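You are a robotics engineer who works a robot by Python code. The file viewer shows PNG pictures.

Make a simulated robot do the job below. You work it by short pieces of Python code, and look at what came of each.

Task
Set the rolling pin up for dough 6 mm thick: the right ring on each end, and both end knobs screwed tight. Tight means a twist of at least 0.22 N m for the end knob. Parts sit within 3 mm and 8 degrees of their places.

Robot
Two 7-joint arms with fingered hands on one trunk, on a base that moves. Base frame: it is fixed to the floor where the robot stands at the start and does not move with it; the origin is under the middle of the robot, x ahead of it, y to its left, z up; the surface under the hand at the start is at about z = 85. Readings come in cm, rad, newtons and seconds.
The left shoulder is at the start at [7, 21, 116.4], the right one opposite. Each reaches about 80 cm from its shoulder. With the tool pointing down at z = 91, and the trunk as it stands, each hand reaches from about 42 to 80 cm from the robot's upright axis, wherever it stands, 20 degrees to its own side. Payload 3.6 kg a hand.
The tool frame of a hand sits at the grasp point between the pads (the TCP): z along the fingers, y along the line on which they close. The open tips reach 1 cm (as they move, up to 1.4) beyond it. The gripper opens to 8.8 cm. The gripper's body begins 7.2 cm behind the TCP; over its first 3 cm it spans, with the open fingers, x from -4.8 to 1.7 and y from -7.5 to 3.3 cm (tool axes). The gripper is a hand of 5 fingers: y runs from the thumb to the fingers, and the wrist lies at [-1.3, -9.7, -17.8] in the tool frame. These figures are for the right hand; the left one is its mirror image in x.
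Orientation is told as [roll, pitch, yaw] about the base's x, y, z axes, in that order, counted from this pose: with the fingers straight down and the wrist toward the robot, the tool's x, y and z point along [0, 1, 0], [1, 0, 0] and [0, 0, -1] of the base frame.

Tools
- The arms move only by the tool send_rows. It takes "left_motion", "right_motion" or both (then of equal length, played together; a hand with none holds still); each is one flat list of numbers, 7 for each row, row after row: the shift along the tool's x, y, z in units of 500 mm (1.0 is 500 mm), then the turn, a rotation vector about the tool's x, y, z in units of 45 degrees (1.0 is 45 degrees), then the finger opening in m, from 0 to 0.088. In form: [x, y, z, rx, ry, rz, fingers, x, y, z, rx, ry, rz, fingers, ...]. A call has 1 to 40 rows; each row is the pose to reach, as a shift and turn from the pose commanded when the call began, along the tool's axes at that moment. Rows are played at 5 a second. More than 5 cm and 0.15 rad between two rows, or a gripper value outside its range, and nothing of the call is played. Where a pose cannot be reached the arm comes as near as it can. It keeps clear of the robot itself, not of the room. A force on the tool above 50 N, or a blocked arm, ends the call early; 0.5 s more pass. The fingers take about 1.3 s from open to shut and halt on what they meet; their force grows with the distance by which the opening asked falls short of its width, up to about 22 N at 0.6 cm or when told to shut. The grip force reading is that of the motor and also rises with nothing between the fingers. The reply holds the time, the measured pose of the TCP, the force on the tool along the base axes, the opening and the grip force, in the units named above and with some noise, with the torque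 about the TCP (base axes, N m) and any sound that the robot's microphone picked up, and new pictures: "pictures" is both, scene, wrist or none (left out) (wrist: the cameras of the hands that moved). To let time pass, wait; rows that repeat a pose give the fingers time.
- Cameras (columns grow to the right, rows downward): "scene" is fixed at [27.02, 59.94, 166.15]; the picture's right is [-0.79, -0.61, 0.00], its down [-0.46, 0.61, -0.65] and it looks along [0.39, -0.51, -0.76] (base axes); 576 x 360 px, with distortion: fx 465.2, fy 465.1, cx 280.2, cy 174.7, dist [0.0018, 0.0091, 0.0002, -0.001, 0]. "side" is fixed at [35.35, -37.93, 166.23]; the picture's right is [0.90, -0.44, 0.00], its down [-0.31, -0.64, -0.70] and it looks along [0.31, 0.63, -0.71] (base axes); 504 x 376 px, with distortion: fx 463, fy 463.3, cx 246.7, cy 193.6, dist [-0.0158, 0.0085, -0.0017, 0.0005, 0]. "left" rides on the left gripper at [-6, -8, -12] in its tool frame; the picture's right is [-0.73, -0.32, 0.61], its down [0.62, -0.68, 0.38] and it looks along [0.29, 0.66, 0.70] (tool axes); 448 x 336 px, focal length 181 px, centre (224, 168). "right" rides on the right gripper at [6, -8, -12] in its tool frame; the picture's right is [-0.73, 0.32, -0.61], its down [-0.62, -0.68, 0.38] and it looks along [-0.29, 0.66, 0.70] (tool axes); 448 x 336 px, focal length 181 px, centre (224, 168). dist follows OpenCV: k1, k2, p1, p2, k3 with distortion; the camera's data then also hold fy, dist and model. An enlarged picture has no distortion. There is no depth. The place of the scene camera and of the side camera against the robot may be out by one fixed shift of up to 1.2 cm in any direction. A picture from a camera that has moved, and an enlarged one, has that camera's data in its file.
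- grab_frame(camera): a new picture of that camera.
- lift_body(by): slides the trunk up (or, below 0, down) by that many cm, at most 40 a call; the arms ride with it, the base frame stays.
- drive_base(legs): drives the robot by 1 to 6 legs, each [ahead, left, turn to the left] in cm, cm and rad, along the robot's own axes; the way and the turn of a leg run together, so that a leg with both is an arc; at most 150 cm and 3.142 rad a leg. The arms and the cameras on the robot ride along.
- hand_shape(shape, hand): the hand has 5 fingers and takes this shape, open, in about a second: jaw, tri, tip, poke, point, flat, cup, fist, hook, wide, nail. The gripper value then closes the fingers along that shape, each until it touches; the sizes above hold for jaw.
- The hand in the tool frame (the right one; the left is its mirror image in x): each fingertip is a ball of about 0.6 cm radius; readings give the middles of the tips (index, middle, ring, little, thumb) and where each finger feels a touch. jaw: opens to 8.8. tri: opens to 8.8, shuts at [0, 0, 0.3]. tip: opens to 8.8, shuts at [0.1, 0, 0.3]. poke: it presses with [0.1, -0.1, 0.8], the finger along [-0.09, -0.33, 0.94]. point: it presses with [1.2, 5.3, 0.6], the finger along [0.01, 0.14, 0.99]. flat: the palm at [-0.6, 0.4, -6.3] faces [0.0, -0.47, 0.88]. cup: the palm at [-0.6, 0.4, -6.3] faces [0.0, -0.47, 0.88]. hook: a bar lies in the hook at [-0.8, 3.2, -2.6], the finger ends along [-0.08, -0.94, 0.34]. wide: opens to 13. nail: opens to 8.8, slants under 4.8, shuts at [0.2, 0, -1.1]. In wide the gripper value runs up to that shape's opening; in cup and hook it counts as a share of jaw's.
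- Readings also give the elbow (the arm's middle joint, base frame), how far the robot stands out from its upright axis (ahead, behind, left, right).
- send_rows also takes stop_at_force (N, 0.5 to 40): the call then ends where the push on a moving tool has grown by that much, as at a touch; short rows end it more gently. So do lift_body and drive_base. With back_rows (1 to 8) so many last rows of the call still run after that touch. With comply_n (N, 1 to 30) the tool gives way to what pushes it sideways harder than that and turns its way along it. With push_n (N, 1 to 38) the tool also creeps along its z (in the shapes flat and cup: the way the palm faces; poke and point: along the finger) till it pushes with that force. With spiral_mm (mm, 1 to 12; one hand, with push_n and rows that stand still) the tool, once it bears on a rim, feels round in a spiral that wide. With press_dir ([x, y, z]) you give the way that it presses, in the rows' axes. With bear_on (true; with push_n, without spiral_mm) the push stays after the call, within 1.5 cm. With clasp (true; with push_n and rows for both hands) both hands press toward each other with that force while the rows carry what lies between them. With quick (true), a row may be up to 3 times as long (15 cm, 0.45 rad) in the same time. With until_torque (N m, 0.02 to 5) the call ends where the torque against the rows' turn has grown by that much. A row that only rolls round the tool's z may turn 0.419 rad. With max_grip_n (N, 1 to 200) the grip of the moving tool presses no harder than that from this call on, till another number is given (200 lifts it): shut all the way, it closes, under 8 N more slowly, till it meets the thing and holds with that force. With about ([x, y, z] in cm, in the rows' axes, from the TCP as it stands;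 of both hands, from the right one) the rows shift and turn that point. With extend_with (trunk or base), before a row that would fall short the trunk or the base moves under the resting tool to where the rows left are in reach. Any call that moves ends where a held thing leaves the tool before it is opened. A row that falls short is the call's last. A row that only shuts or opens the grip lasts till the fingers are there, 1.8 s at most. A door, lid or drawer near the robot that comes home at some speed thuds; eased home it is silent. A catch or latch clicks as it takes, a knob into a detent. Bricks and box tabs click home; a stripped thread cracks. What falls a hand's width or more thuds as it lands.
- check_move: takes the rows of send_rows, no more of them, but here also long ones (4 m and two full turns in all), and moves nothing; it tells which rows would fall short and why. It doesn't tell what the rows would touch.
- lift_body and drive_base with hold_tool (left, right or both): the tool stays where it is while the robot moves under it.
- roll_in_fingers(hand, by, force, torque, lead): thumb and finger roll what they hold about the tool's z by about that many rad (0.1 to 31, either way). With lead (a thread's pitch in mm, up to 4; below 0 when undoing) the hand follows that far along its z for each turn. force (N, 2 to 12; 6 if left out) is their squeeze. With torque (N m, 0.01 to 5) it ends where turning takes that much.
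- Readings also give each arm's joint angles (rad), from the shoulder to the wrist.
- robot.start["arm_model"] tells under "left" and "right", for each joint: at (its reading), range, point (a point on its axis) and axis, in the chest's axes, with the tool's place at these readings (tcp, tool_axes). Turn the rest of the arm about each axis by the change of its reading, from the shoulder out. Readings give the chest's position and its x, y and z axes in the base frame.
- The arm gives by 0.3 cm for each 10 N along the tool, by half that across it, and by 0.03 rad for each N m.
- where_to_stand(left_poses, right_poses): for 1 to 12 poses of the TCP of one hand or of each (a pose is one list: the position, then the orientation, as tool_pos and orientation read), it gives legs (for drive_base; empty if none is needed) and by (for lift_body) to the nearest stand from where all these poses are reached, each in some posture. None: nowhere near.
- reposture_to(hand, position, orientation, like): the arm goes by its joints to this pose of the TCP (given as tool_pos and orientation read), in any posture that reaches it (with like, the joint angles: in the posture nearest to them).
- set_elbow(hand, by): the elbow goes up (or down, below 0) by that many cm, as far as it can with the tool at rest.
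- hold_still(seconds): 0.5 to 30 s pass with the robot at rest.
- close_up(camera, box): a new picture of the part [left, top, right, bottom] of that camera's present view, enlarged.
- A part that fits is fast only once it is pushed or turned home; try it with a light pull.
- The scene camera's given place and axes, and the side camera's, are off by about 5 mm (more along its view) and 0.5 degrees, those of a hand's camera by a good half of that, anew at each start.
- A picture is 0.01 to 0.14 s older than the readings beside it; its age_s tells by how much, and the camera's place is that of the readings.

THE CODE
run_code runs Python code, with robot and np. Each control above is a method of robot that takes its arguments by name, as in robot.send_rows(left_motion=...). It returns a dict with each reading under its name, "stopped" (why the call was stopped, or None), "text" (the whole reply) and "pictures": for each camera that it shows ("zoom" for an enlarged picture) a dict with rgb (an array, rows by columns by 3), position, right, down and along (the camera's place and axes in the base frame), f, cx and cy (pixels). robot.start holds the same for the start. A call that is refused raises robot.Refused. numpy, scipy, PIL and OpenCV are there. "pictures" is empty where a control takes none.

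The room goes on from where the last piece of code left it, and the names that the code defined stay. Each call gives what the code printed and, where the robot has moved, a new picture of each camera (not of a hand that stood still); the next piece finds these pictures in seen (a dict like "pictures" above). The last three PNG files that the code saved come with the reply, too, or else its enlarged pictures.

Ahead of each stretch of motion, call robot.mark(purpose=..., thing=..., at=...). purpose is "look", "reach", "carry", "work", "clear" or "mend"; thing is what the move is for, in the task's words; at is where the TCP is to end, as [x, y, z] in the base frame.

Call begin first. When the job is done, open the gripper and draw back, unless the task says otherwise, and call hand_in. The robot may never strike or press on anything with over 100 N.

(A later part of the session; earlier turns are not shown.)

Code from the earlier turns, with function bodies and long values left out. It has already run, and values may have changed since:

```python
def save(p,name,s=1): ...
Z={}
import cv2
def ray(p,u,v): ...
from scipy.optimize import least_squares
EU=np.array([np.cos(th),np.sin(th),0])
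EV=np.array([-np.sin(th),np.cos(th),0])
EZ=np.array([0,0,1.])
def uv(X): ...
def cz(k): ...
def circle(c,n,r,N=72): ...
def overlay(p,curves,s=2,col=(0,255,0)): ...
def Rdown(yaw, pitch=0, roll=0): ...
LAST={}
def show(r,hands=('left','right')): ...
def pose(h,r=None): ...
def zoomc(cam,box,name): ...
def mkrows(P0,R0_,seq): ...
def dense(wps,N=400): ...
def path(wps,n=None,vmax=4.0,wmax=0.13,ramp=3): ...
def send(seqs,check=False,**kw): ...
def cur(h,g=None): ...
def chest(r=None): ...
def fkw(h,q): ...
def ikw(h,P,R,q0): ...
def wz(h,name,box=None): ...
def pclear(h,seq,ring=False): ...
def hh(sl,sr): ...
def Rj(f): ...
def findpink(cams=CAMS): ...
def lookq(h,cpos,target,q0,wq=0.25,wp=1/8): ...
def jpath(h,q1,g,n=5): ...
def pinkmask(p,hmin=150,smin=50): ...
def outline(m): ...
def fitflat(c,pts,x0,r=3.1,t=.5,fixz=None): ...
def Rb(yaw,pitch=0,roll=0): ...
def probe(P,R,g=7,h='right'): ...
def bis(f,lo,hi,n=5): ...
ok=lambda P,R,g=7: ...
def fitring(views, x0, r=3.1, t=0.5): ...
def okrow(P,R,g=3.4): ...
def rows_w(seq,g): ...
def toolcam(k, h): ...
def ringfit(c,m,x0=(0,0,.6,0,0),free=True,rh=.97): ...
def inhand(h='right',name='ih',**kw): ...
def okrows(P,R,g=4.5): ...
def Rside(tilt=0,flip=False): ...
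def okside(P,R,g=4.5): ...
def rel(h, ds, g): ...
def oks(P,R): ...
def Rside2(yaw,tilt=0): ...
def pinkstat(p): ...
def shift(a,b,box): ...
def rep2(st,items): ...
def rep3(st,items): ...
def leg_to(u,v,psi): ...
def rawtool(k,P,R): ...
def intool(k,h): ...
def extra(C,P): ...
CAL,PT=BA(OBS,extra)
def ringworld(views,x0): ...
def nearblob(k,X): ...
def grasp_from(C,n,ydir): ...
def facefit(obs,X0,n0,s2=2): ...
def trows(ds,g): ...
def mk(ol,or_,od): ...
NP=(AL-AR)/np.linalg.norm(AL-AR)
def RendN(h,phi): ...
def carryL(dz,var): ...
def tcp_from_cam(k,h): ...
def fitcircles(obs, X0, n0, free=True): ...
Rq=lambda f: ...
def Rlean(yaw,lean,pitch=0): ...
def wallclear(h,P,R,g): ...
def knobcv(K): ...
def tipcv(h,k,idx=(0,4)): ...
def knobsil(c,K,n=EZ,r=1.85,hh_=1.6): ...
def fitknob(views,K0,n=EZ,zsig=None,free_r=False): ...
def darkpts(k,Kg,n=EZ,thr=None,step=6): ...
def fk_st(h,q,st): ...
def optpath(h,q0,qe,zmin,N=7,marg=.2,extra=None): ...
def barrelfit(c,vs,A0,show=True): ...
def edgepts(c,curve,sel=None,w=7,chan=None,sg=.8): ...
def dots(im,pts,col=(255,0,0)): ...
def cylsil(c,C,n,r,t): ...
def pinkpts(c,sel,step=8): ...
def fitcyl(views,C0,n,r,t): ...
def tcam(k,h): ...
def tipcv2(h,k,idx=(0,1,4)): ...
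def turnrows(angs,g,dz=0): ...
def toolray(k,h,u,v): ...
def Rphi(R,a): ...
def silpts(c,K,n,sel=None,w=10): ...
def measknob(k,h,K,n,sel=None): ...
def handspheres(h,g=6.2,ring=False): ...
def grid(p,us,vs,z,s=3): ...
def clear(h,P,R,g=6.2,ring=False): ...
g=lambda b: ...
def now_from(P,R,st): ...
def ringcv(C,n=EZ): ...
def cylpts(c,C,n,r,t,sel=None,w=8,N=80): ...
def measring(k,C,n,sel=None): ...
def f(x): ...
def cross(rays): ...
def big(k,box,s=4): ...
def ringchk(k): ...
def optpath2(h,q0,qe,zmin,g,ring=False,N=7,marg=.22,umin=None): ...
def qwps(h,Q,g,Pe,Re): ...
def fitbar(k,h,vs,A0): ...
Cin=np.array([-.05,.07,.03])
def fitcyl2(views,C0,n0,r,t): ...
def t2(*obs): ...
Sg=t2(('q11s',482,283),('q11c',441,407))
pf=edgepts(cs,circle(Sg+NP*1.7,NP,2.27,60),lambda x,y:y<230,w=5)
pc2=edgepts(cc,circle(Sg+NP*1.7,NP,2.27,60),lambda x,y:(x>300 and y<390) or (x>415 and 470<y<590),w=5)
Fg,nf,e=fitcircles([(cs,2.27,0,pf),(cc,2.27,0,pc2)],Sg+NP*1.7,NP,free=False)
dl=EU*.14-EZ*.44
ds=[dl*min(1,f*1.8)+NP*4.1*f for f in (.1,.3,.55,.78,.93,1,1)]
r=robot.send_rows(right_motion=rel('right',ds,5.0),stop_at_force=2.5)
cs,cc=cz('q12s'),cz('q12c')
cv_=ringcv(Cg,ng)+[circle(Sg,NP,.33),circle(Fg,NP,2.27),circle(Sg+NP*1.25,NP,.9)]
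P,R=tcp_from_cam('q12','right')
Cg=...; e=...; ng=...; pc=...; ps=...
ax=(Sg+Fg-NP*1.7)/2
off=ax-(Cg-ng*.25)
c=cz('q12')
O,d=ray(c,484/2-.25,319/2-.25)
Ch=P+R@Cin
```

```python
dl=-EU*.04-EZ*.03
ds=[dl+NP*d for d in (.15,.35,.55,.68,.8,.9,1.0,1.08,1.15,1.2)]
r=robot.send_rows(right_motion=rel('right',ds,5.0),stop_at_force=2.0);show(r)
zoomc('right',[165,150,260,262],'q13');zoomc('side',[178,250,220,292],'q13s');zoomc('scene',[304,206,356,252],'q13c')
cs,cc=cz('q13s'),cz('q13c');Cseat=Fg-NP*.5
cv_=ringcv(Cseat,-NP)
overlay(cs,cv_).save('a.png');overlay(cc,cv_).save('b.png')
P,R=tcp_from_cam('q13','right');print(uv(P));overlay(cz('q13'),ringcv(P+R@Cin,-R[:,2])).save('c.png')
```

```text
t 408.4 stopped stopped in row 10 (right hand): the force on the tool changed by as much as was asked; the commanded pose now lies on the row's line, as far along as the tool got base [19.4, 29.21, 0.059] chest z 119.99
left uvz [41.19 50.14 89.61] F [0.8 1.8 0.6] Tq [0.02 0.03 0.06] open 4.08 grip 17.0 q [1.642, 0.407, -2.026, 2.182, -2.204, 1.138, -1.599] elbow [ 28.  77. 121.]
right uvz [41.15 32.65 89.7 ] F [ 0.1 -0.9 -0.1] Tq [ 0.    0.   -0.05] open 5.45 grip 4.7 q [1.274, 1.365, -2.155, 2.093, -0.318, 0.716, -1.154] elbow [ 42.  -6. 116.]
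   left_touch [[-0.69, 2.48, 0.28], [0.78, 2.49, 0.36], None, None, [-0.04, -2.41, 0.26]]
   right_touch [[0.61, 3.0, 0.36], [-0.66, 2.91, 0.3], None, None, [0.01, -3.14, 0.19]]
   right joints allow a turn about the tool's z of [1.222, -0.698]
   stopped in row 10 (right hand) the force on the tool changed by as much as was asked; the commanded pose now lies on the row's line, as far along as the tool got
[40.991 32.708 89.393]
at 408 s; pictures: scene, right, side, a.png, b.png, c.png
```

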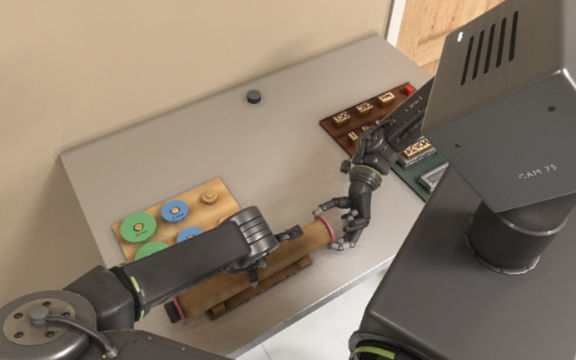

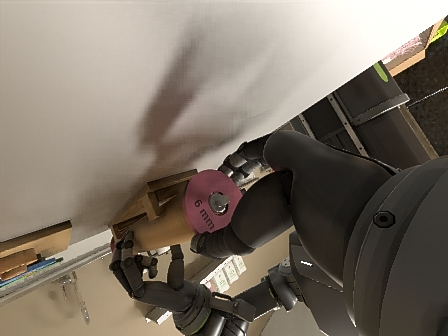

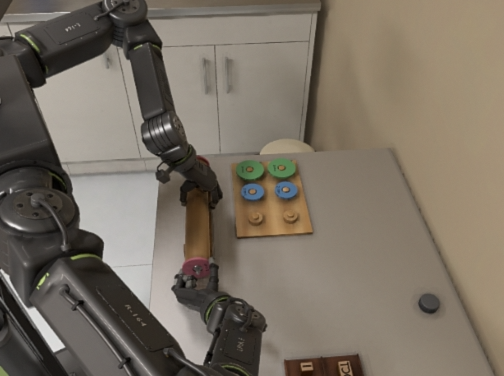

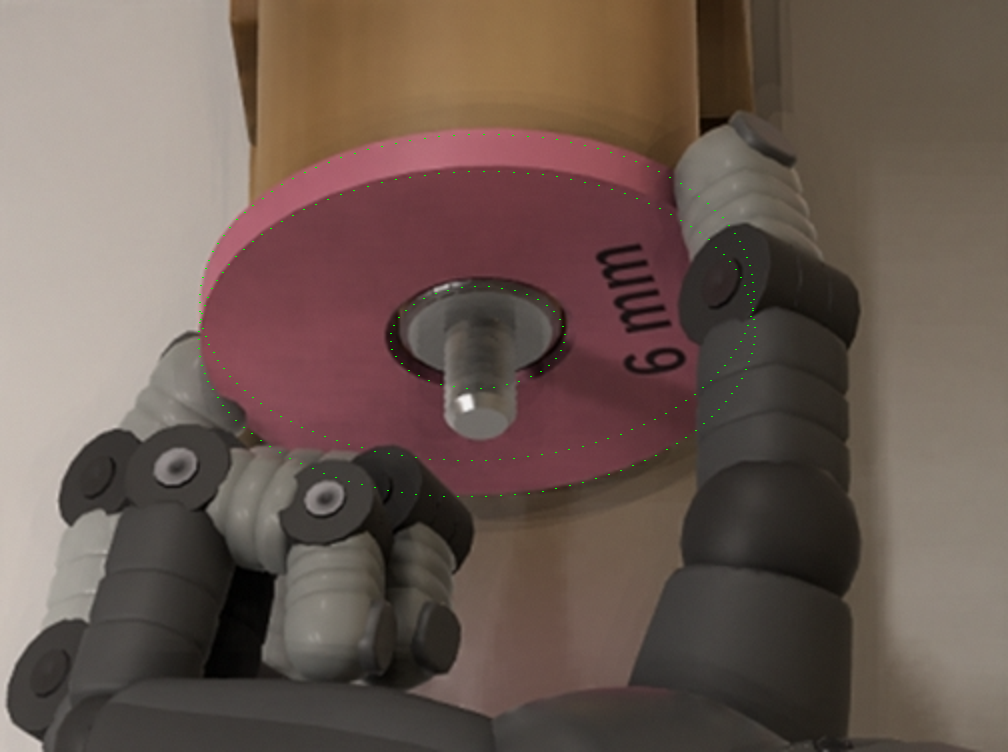

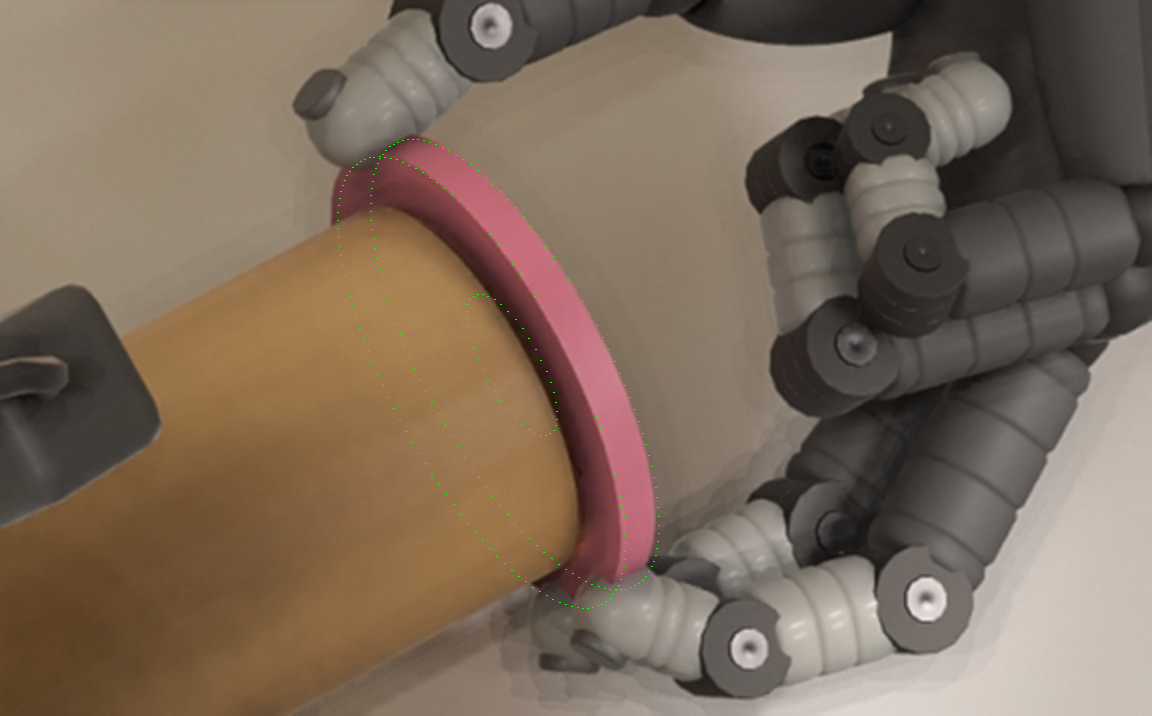

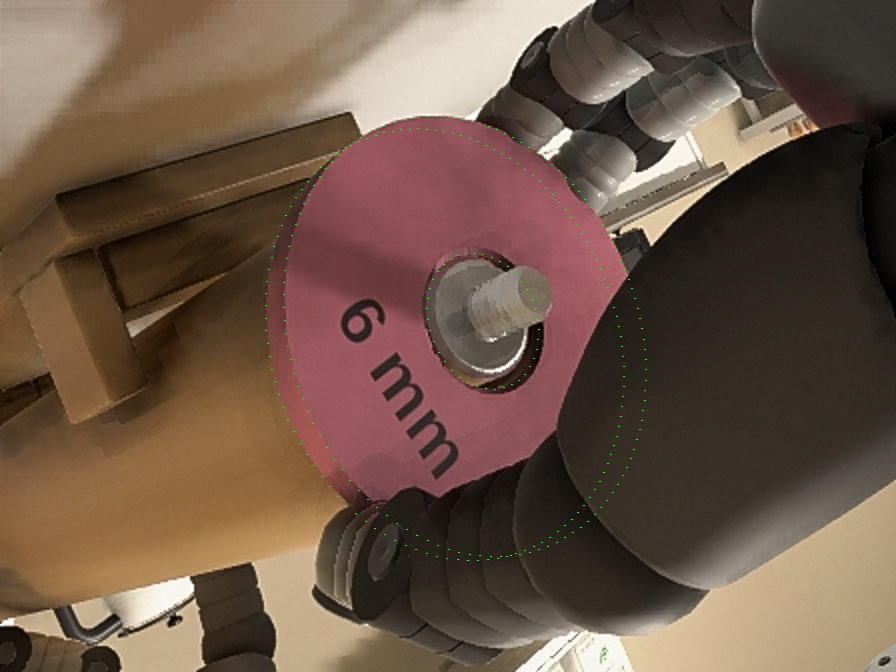

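```python
_clear0=clear
def clear(h,P,R,g=6.2,ring=False):
    o=_clear0(h,P,R,g,ring);s=handspheres(h,g,ring);X=uv(P+s[:,:3]@R.T);o['wall']=(93.6-X[:,0]-s[:,3]).min();return o
zoomc('side',[408,285,448,322],'n2s');zoomc('scene',[236,82,274,112],'n2c')
K2=PT['k2'].copy()
v2=[(cz(k),silpts(cz(k),K2,EZ,None,14)) for k in('n2s','n2c')];K2=fitknob(v2,K2)
P0,R0_=pose('right')
Pw=P0-NP*3.3+EZ*.5
RK2=Rdown(0);Pk2=K2+[0,0,4.0]
q0=np.array(LAST['r']['right_joint angles']);qw,e=ikw('right',Pw+EZ*1.0,R0_,q0)
qe,e=ikw('right',Pk2,RK2,[1.34,.74,-1.77,.86,-1.98,.68,-2.29]);print(qe,e)
def clear_nowall(h,P,R,g=6.2,ring=False): return _clear0(h,P,R,g,ring)
_c=clear;clear=clear_nowall
Q=optpath2('right',qw,qe,3.5,6.0);clear=_c
d=P0-fkw('right',q0)[0];mid=[]
for i,q in enumerate(Q[1:-1]):
    P,R=fkw('right',q);print(np.round(q,2),np.round(uv(P),1));mid.append((P+d*(1-(i+1)/8),R,7.0-1.6*(i+1)/7))
sr=[(P0,R0_,6.3),(P0,R0_,7.0),(P0,R0_,7.0)]+path([(P0,R0_,7.0),(P0-NP*2.0+EZ*.2,R0_,7.0),(Pw+EZ*1.0,R0_,7.0)]+mid+[(Pk2,RK2,5.4)],vmax=4,wmax=.135)
print(len(sr));pclear('right',sr)
print(send({'right':sr},check=True)['text'])
```

```text
knob [86.283 23.046 86.087] r,h [1.854 1.608] rms 0.04
[ 1.433  0.815 -1.767  0.985 -1.986  0.779 -2.277] 0.000416344219436787
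[ 1.4   1.49 -2.07  2.01 -0.47  0.91 -1.13] [46.9 28.7 93.1]
[ 1.47  1.45 -1.99  1.9  -0.67  0.93 -1.3 ] [52.7 28.1 93.8]
[ 1.5   1.38 -1.92  1.78 -0.87  0.93 -1.46] [58.5 27.4 93.7]
[ 1.52  1.3  -1.87  1.65 -1.08  0.92 -1.63] [64.2 26.6 93.1]
[ 1.52  1.19 -1.83  1.51 -1.29  0.91 -1.8 ] [69.9 25.8 92.4]
[ 1.51  1.08 -1.8   1.36 -1.51  0.88 -1.96] [75.4 24.9 91.6]
[ 1.48  0.96 -1.78  1.19 -1.74  0.84 -2.12] [80.9 24.  90.8]
29
right table [0.7 0.6 0.6 0.7 1.6 3.  3.3 3.3 3.3 3.4 3.4 3.5 3.7 3.9 4.  4.  4.  4.1 4.1 4.1 4.1 4.1 4.2 4.2 4.2 4.3 4.3 4.3 4.2]
right board [11.5 11.5 11.5 12.3 14.3 15.4 14.4 14.  14.  14.2 14.5 14.8 15.1 15.4 15.7 16.  16.3 16.8 16.9 17.  17.4 18.  18.9 19.9 21.1 22.4 21.7 21.1 20.9]
right pin [ 0.4  0.7  0.7  1.   2.4  3.4  3.3  4.2  5.5  7.2  9.3 11.4 13.6 15.9 18.1 19.4 20.8 22.2 23.8 25.4 27.1 28.9 30.8 32.7 33.4 33.6 33.7 33.7 33.7]
right stamps [ 3.4  3.4  3.4  3.   3.3  4.5  5.6  6.9  7.5  8.1  8.3  7.9  7.8  8.   8.2  7.9  7.6  7.4  7.3  7.6  8.6 10.1 11.4 12.7 13.5 14.1 14.8 15.4 15.6]
right wall [39.  39.  39.  39.  39.1 36.5 33.  30.9 29.2 27.7 26.1 24.7 23.6 22.5 21.6 20.7 19.9 19.3 18.4 16.2 14.2 12.2 10.4  8.4  6.6  4.8  3.2  2.3  1.9]
every row is in reach
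right fingertips at the last pose, as now bent (base frame): [[91.8, -10.5, 89.7], [91.3, -11.8, 89.7], [87.2, -11.7, 95.3], [86.9, -12.7, 95.8], [85.3, -8.6, 89.8]]
at 408 s; pictures: scene, side, 531_zoom.png, 532_zoom.png
```

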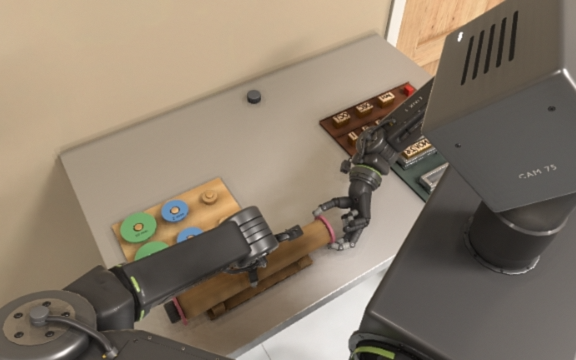

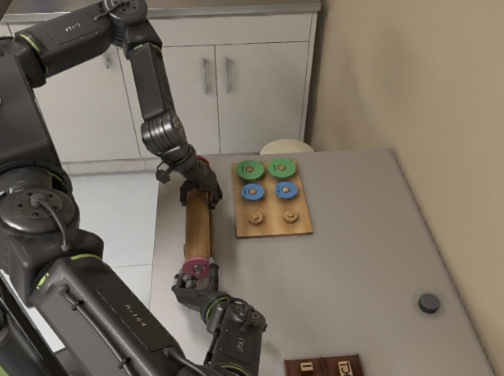

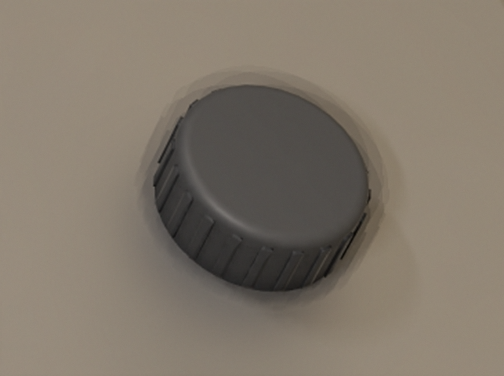

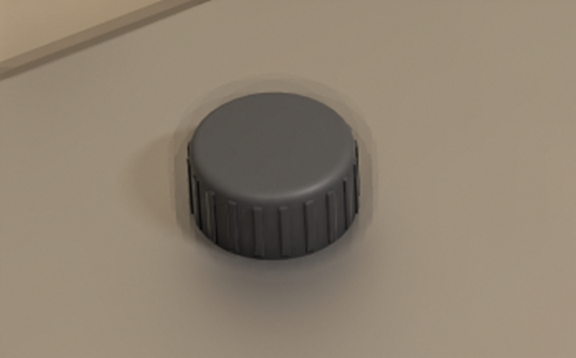

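```python
s1=[(P0,R0_,6.3),(P0,R0_,7.0),(P0,R0_,7.0)]+path([(P0,R0_,7.0),(P0-NP*2.0+EZ*.2,R0_,7.0),(Pw+EZ*1.0,R0_,7.0)],vmax=1.3)
robot.mark(purpose='clear',thing='6 mm ring',at=[float(x) for x in Pw+EZ])
r=send({'right':s1})
zoomc('side',[178,250,220,292],'q14s');zoomc('scene',[304,206,356,252],'q14c');zoomc('right',[150,160,250,270],'q14')
overlay(cz('q14s'),cv_).save('a.png');overlay(cz('q14c'),cv_).save('b.png');save(Z['q14'],'c.png',2)
```

```text
t 411.5 stopped None base [19.4, 29.21, 0.059] chest z 119.99
right uvz [41.14 29.41 91.1 ] F [-0.7 -0.3 -0.4] Tq [ 0.01 -0.02  0.  ] open 6.84 grip 0.1 q [1.299, 1.496, -2.147, 2.114, -0.391, 0.822, -1.11] elbow [ 39.  -8. 117.]
   left_touch [[-0.68, 2.61, 0.36], [0.82, 2.47, 0.35], None, None, [0.0, -2.44, 0.25]]
   right joints allow a turn about the tool's z of [1.047, -0.873]
at 411 s; pictures: scene, right, side, a.png, b.png, c.png
```

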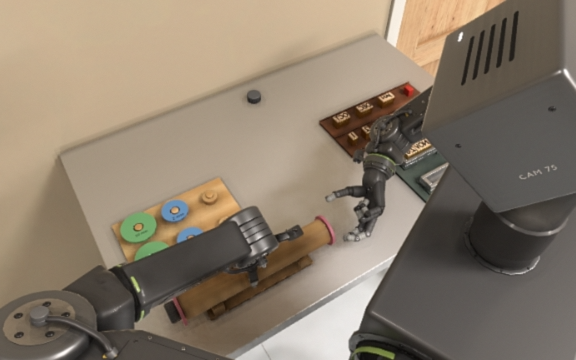

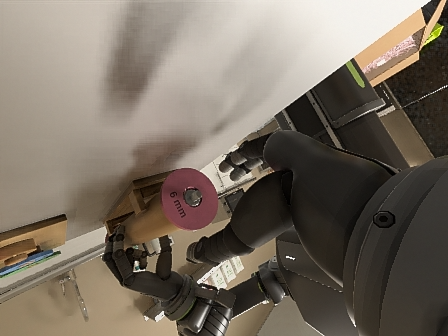

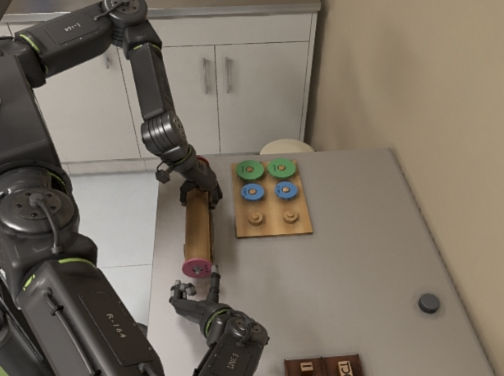

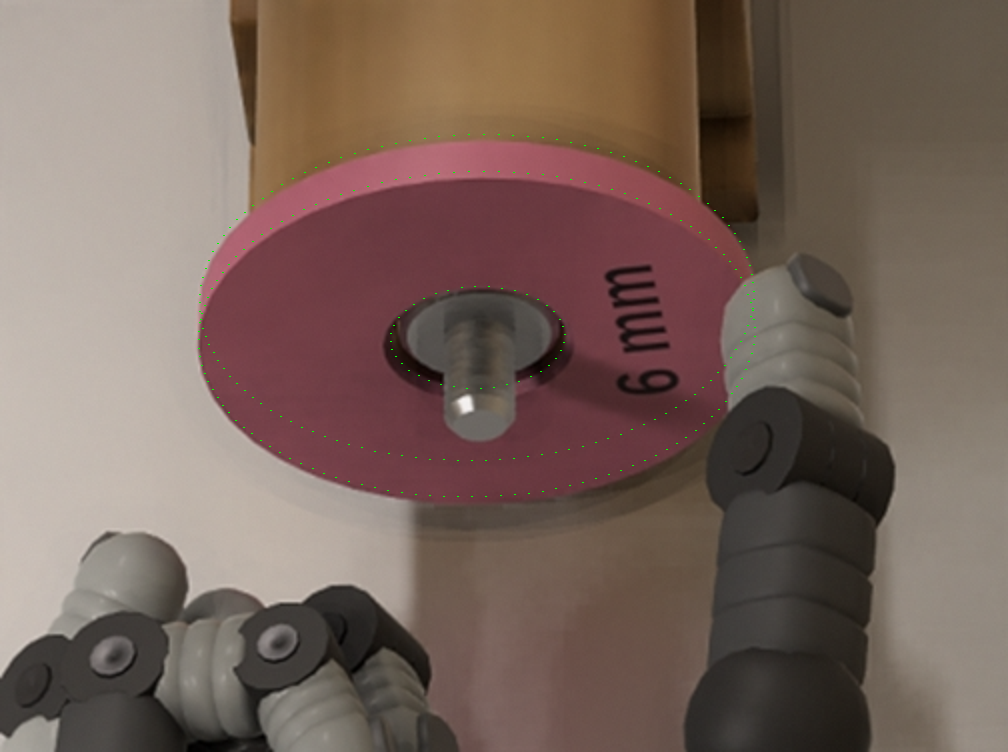

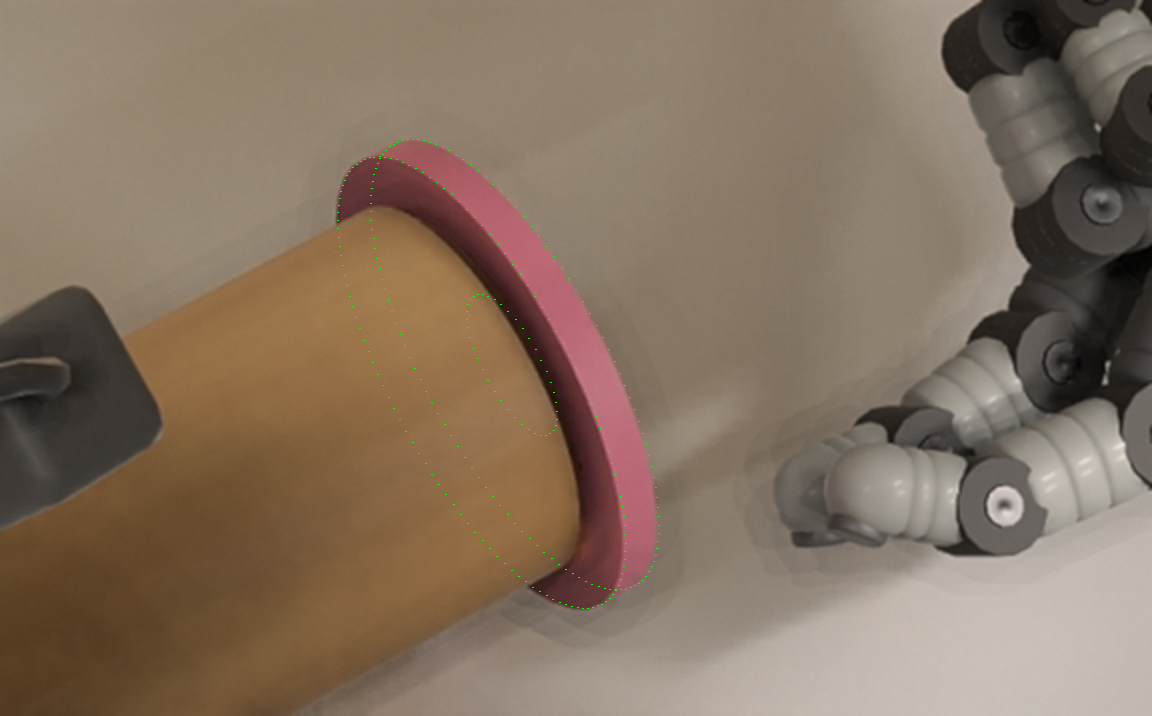

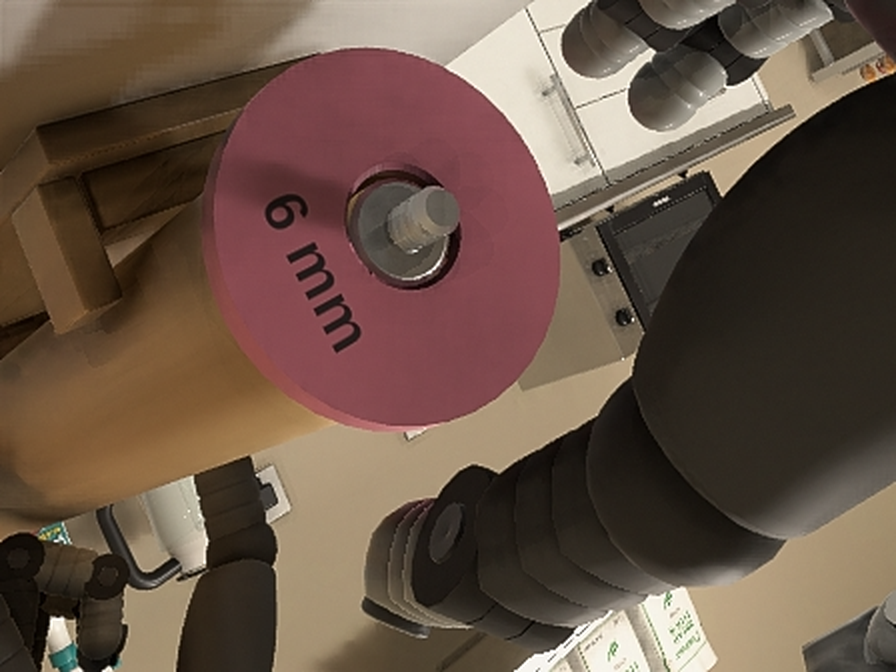

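```python
robot.mark(purpose='reach',thing='end knob',at=[float(x) for x in K2])
r=robot.hand_shape(shape='tip',hand='right');show(r,['right'])
P0,R0_=pose('right')
sr=path([(P0,R0_,8.2)]+[(P,R,g) for P,R,g in mid]+[(Pk2,RK2,5.4)],vmax=4,wmax=.135)
c=send({'right':sr},check=True);print(len(sr),c['text']);print({k:round(min(clear('right',P,R,g)[k] for P,R,g in sr),1) for k in('table','pin','stamps','wall','board')})
if 'every row is in reach' in c['text']:
    r=send({'right':sr});print(r['right_fingertips'])
    zoomc('right',[160,165,250,255],'n3');P,R=tcp_from_cam('n3','right');print(uv(P),uv(R[:,2]))
    overlay(cz('n3'),knobcv(K2+[0,0,.3])+tipcv2('right','n3',(0,4))).save('a.png')
```

```text
t 412.4 stopped None base [19.4, 29.21, 0.059] chest z 119.99
right uvz [41.14 29.4  91.1 ] F [ 0.5 -0.5 -0.2] Tq [-0.03 -0.01  0.03] open 8.29 grip 0.0 q [1.299, 1.496, -2.147, 2.114, -0.391, 0.822, -1.112] elbow [ 39.  -8. 117.]
   left_touch [[-0.72, 2.48, 0.32], [0.77, 2.53, 0.24], None, None, [-0.01, -2.38, 0.25]]
25 every row is in reach
right fingertips at the last pose, as now bent (base frame): [[93.1, -11.8, 89.9], [87.8, -10.7, 93.7], [87.1, -11.8, 94.7], [86.7, -12.6, 95.3], [83.8, -8.2, 90.0]]
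{'table': np.float64(2.1), 'pin': np.float64(2.8), 'stamps': np.float64(4.2), 'wall': np.float64(1.9), 'board': np.float64(14.0)}
t 418.5 stopped None base [19.4, 29.21, 0.059] chest z 120.43
right uvz [86.11 22.62 90.07] F [-0.1  0.6 -0.1] Tq [-0.02  0.    0.  ] open 5.74 grip 0.2 q [1.559, 0.808, -2.04, 1.019, -1.876, 0.681, -2.189] elbow [ 52.   9. 119.]
   left_touch [[-0.73, 2.5, 0.29], [0.66, 2.42, 0.32], None, None, [-0.06, -2.54, 0.16]]
   right joints allow a turn about the tool's z of [1.047, -0.349]
[[0.02, 3.27, 0.4], [-0.83, -0.35, -3.96], [-2.13, -0.54, -4.54], [-3.02, -0.74, -5.2], [0.04, -3.41, 0.27]]
[86.188 22.718 89.996] [-0.001  0.004 -1.   ]
at 419 s; pictures: scene, right, side, a.png
```

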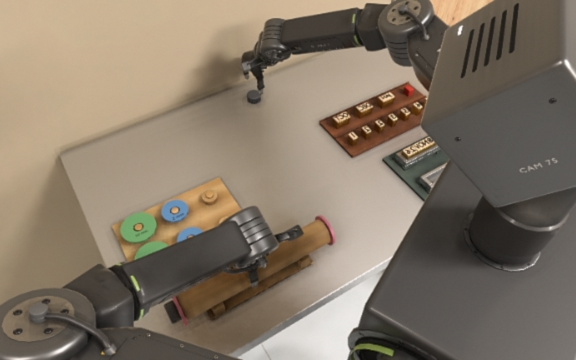

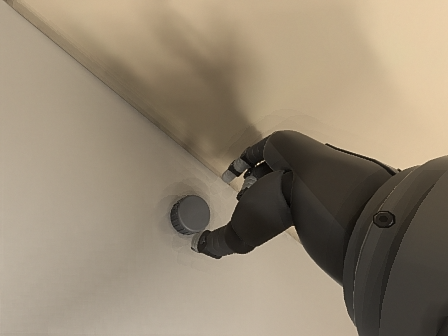

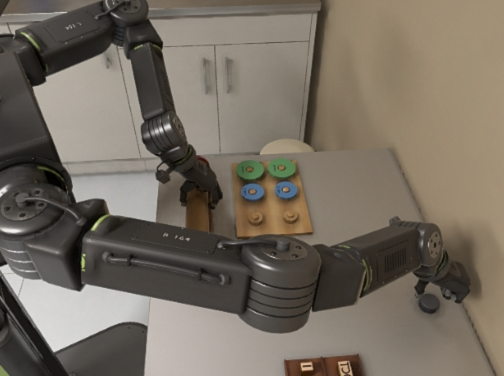

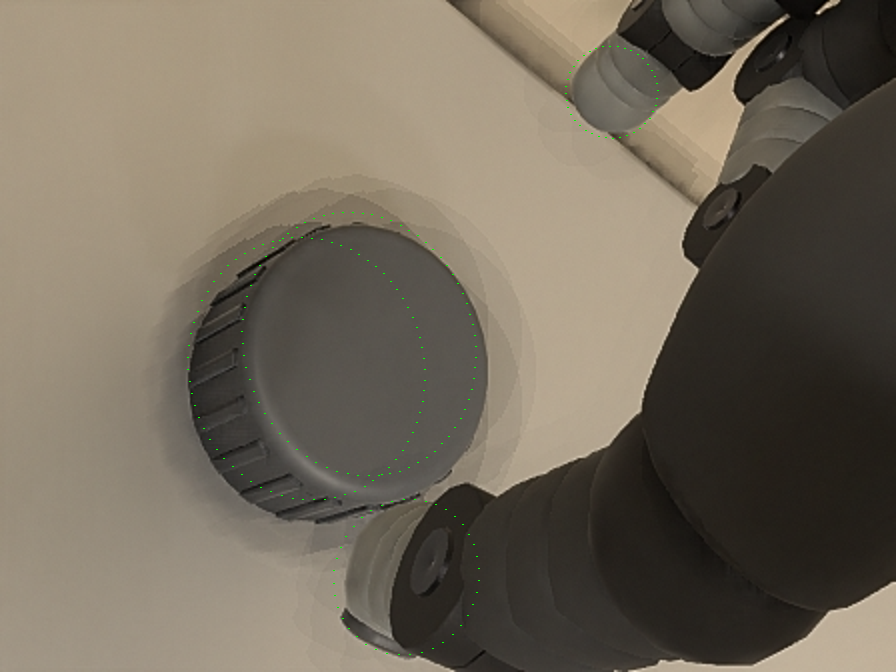

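```python
Kn,im=measknob('n3','right',K2+[0,0,.3]-EU*.2-EV*.1,EZ,lambda x,y:not(x>350 and y>470));im.save('a.png')
zoomc('side',[400,268,475,322],'n3s');zoomc('scene',[232,62,282,110],'n3c')
save(Z['n3s'],'b.png',2);save(Z['n3c'],'c.png',2)
```

```text
knob [86.111 22.845 86.414] r,h [1.848 1.6  ] rms 0.043
knob [86.139 22.845 86.362] r,h [1.849 1.601] rms 0.023
knob top in tool [ 0.113 -0.046  3.635]
at 419 s; pictures: a.png, b.png, c.png
```

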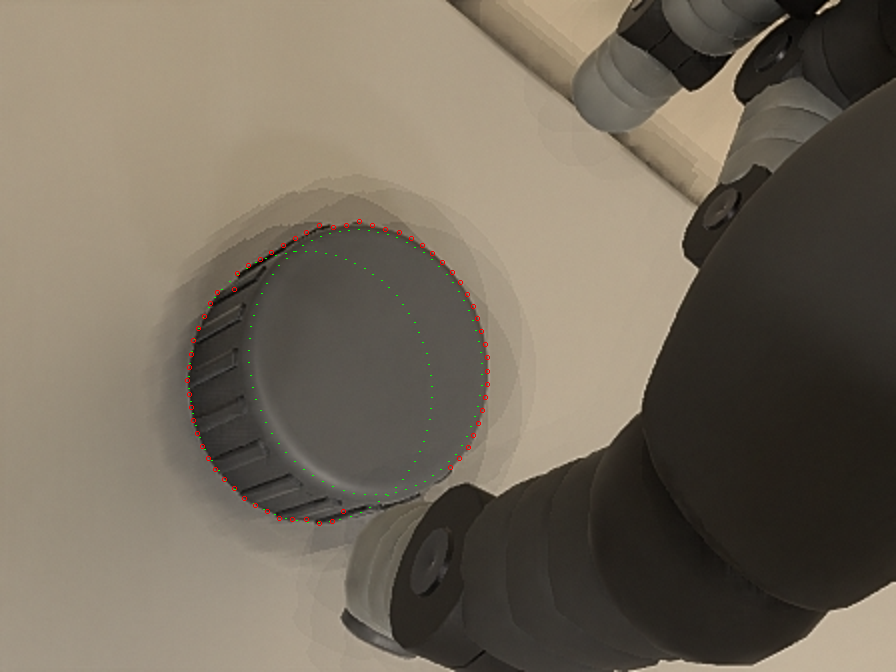

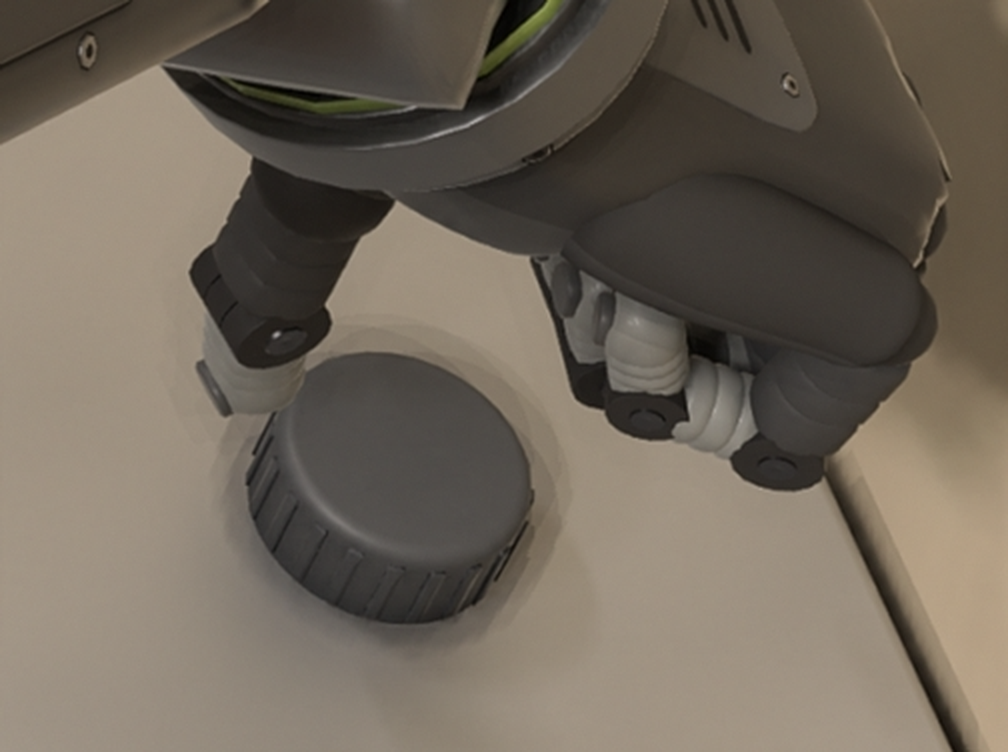

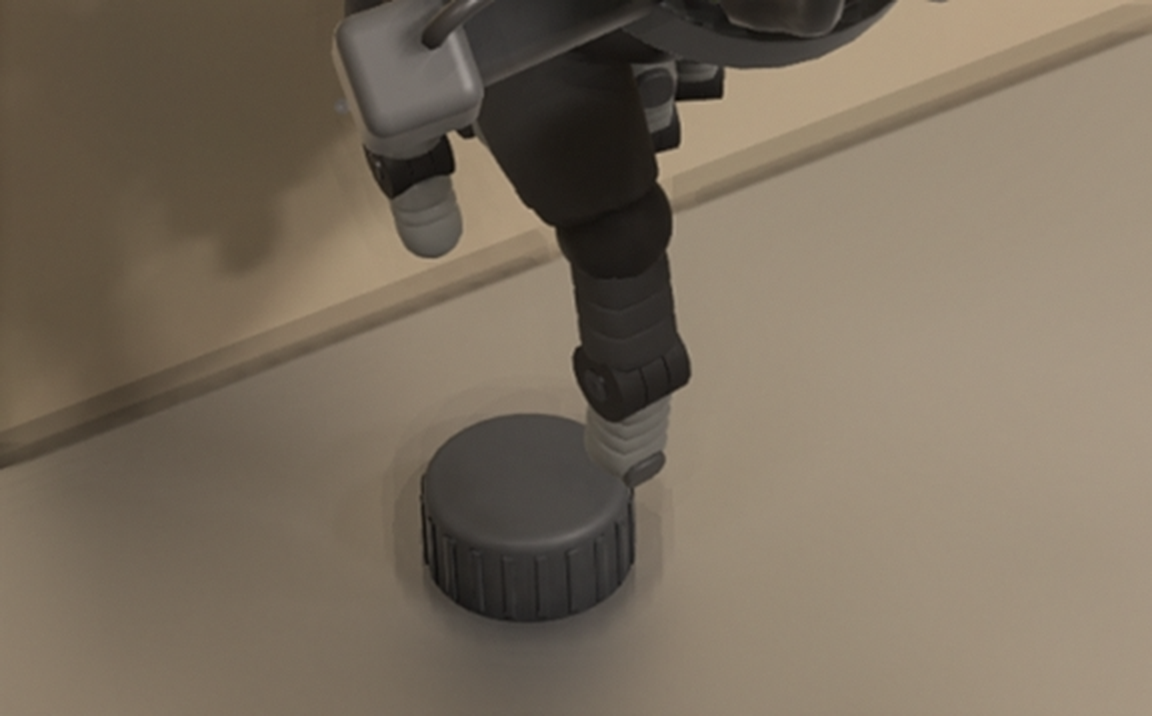

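```python
d=np.array([.11,-.03,3.635+.38])
rows=[]
for f,g in zip((.08,.28,.54,.78,.93,1,1),(5.4,5.2,5,4.9,4.8,4.8,4.8)): rows+=trows([d*np.array([min(1,2*f),min(1,2*f),f])],g)
r=robot.send_rows(right_motion=rows,stop_at_force=2.5);show(r,['right']);print(r['right_fingertips'])
zoomc('right',[173,160,253,245],'n4');P,R=tcp_from_cam('n4','right');print(uv(P))
Kn,im=measknob('n4','right',Kn,EZ,lambda x,y:not(x*.8+y>830));im.save('a.png')
zoomc('scene',[236,76,274,110],'n4c');save(Z['n4c'],'b.png',2)
```

```text
t 420.7 stopped None base [19.4, 29.21, 0.059] chest z 120.43
right uvz [85.97 22.69 86.13] F [ 0.1 -0.2  0.4] Tq [ 0.02  0.04 -0.01] open 4.8 grip 0.1 q [1.466, 0.761, -2.039, 0.935, -1.885, 0.607, -2.171] elbow [ 52.  10. 117.]
   left_touch [[-0.66, 2.47, 0.3], [0.7, 2.45, 0.31], None, None, [-0.03, -2.46, 0.21]]
   right joints allow a turn about the tool's z of [0.873, -0.175]
[[-0.11, 3.0, 0.31], [-0.77, -0.29, -3.92], [-2.13, -0.54, -4.54], [-3.12, -0.76, -5.21], [-0.01, -3.03, 0.26]]
[86.051 22.77  86.036]
knob [85.942 22.955 86.645] r,h [1.848 1.6  ] rms 0.049
knob [86.053 22.902 86.44 ] r,h [1.849 1.6  ] rms 0.02
knob top in tool [ 0.133  0.    -0.403]
at 421 s; pictures: scene, right, side, a.png, b.png
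```

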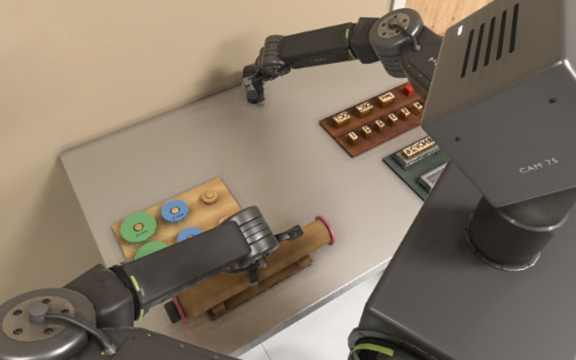

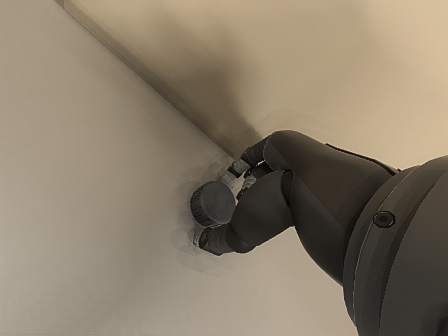

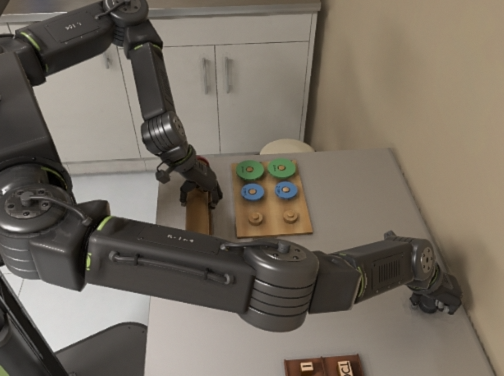

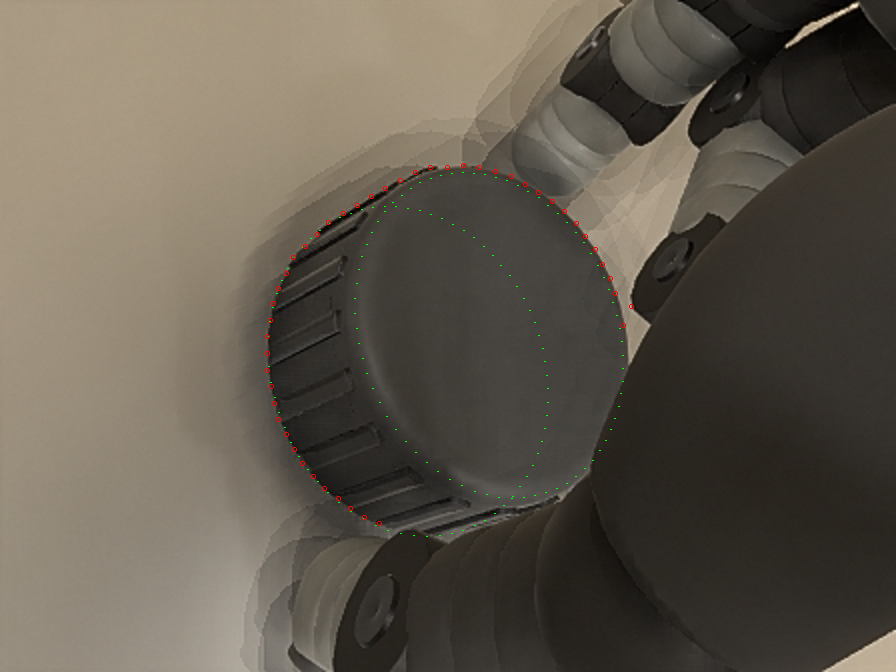

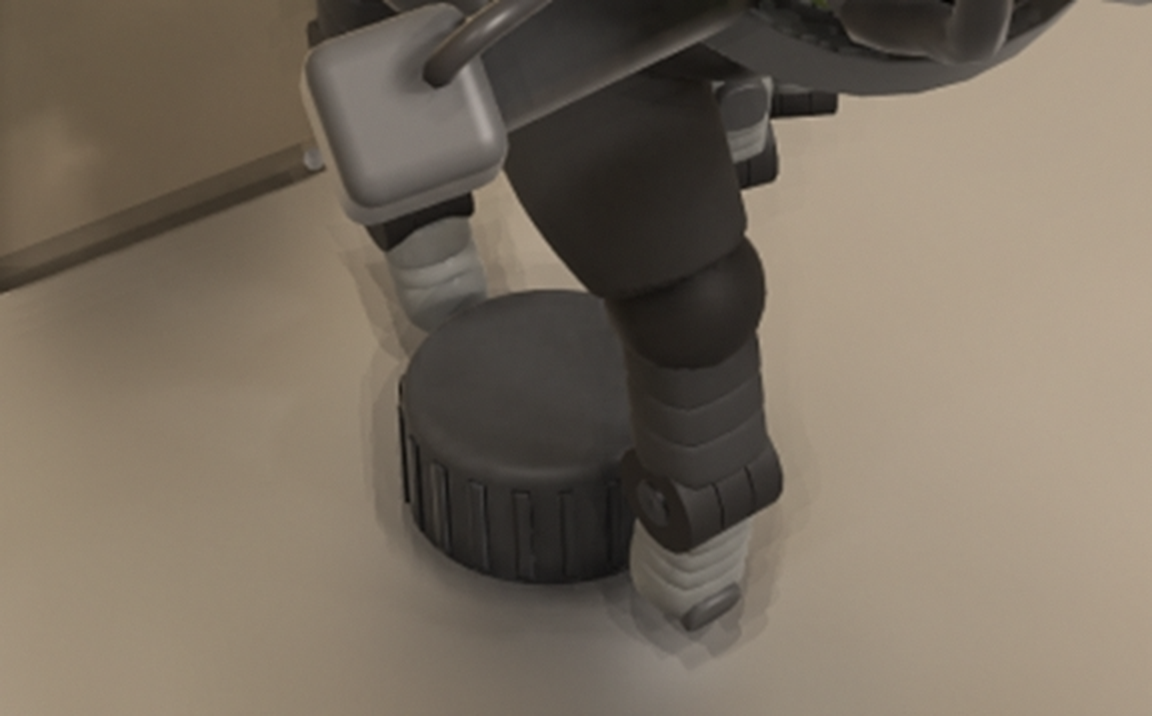

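```python
d=[.21,.02,0]
r=robot.send_rows(right_motion=trows([d],4.8)+trows([d],4.4)+trows([d]*3,2.2),max_grip_n=7);show(r,['right']);print(r['right_fingertips'])
zoomc('right',[173,160,253,245],'n5');P,R=tcp_from_cam('n5','right');print(uv(P))
Kn,im=measknob('n5','right',Kn,EZ,lambda x,y:not(x*.8+y>760));im.save('a.png');Kin2=R.T@(Kn-P)
zoomc('scene',[236,76,274,110],'n5c');save(Z['n5c'],'b.png',2)
```

```text
t 422.6 stopped None base [19.4, 29.21, 0.059] chest z 120.43
right uvz [86.13 22.97 86.15] F [0.4 0.1 0.2] Tq [-0.01  0.01  0.01] open 2.96 grip 6.9 q [1.464, 0.756, -2.037, 0.93, -1.885, 0.607, -2.169] elbow [ 52.  10. 117.]
   left_mean force [0.38, -0.27, -0.05]
   left_touch [[-0.7, 2.42, 0.29], [0.67, 2.53, 0.32], None, None, [-0.02, -2.44, 0.24]]
   right_mean force [0.22, 0.24, -0.09]
   right_touch [[-0.02, 1.84, 0.32], None, None, None, [-0.09, -1.73, 0.25]]
   right joints allow a turn about the tool's z of [0.873, -0.175]
[[0.02, 2.21, 0.31], [-0.7, -0.31, -4.61], [-2.07, -0.56, -5.28], [-3.01, -0.68, -5.62], [-0.08, -2.16, 0.27]]
[86.172 22.918 85.922]
knob [86.282 22.817 86.483] r,h [1.85 1.6 ] rms 0.008
knob [86.308 22.808 86.446] r,h [1.85 1.6 ] rms 0.009
knob top in tool [-0.106  0.137 -0.525]
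at 423 s; pictures: scene, right, side, a.png, b.png
```

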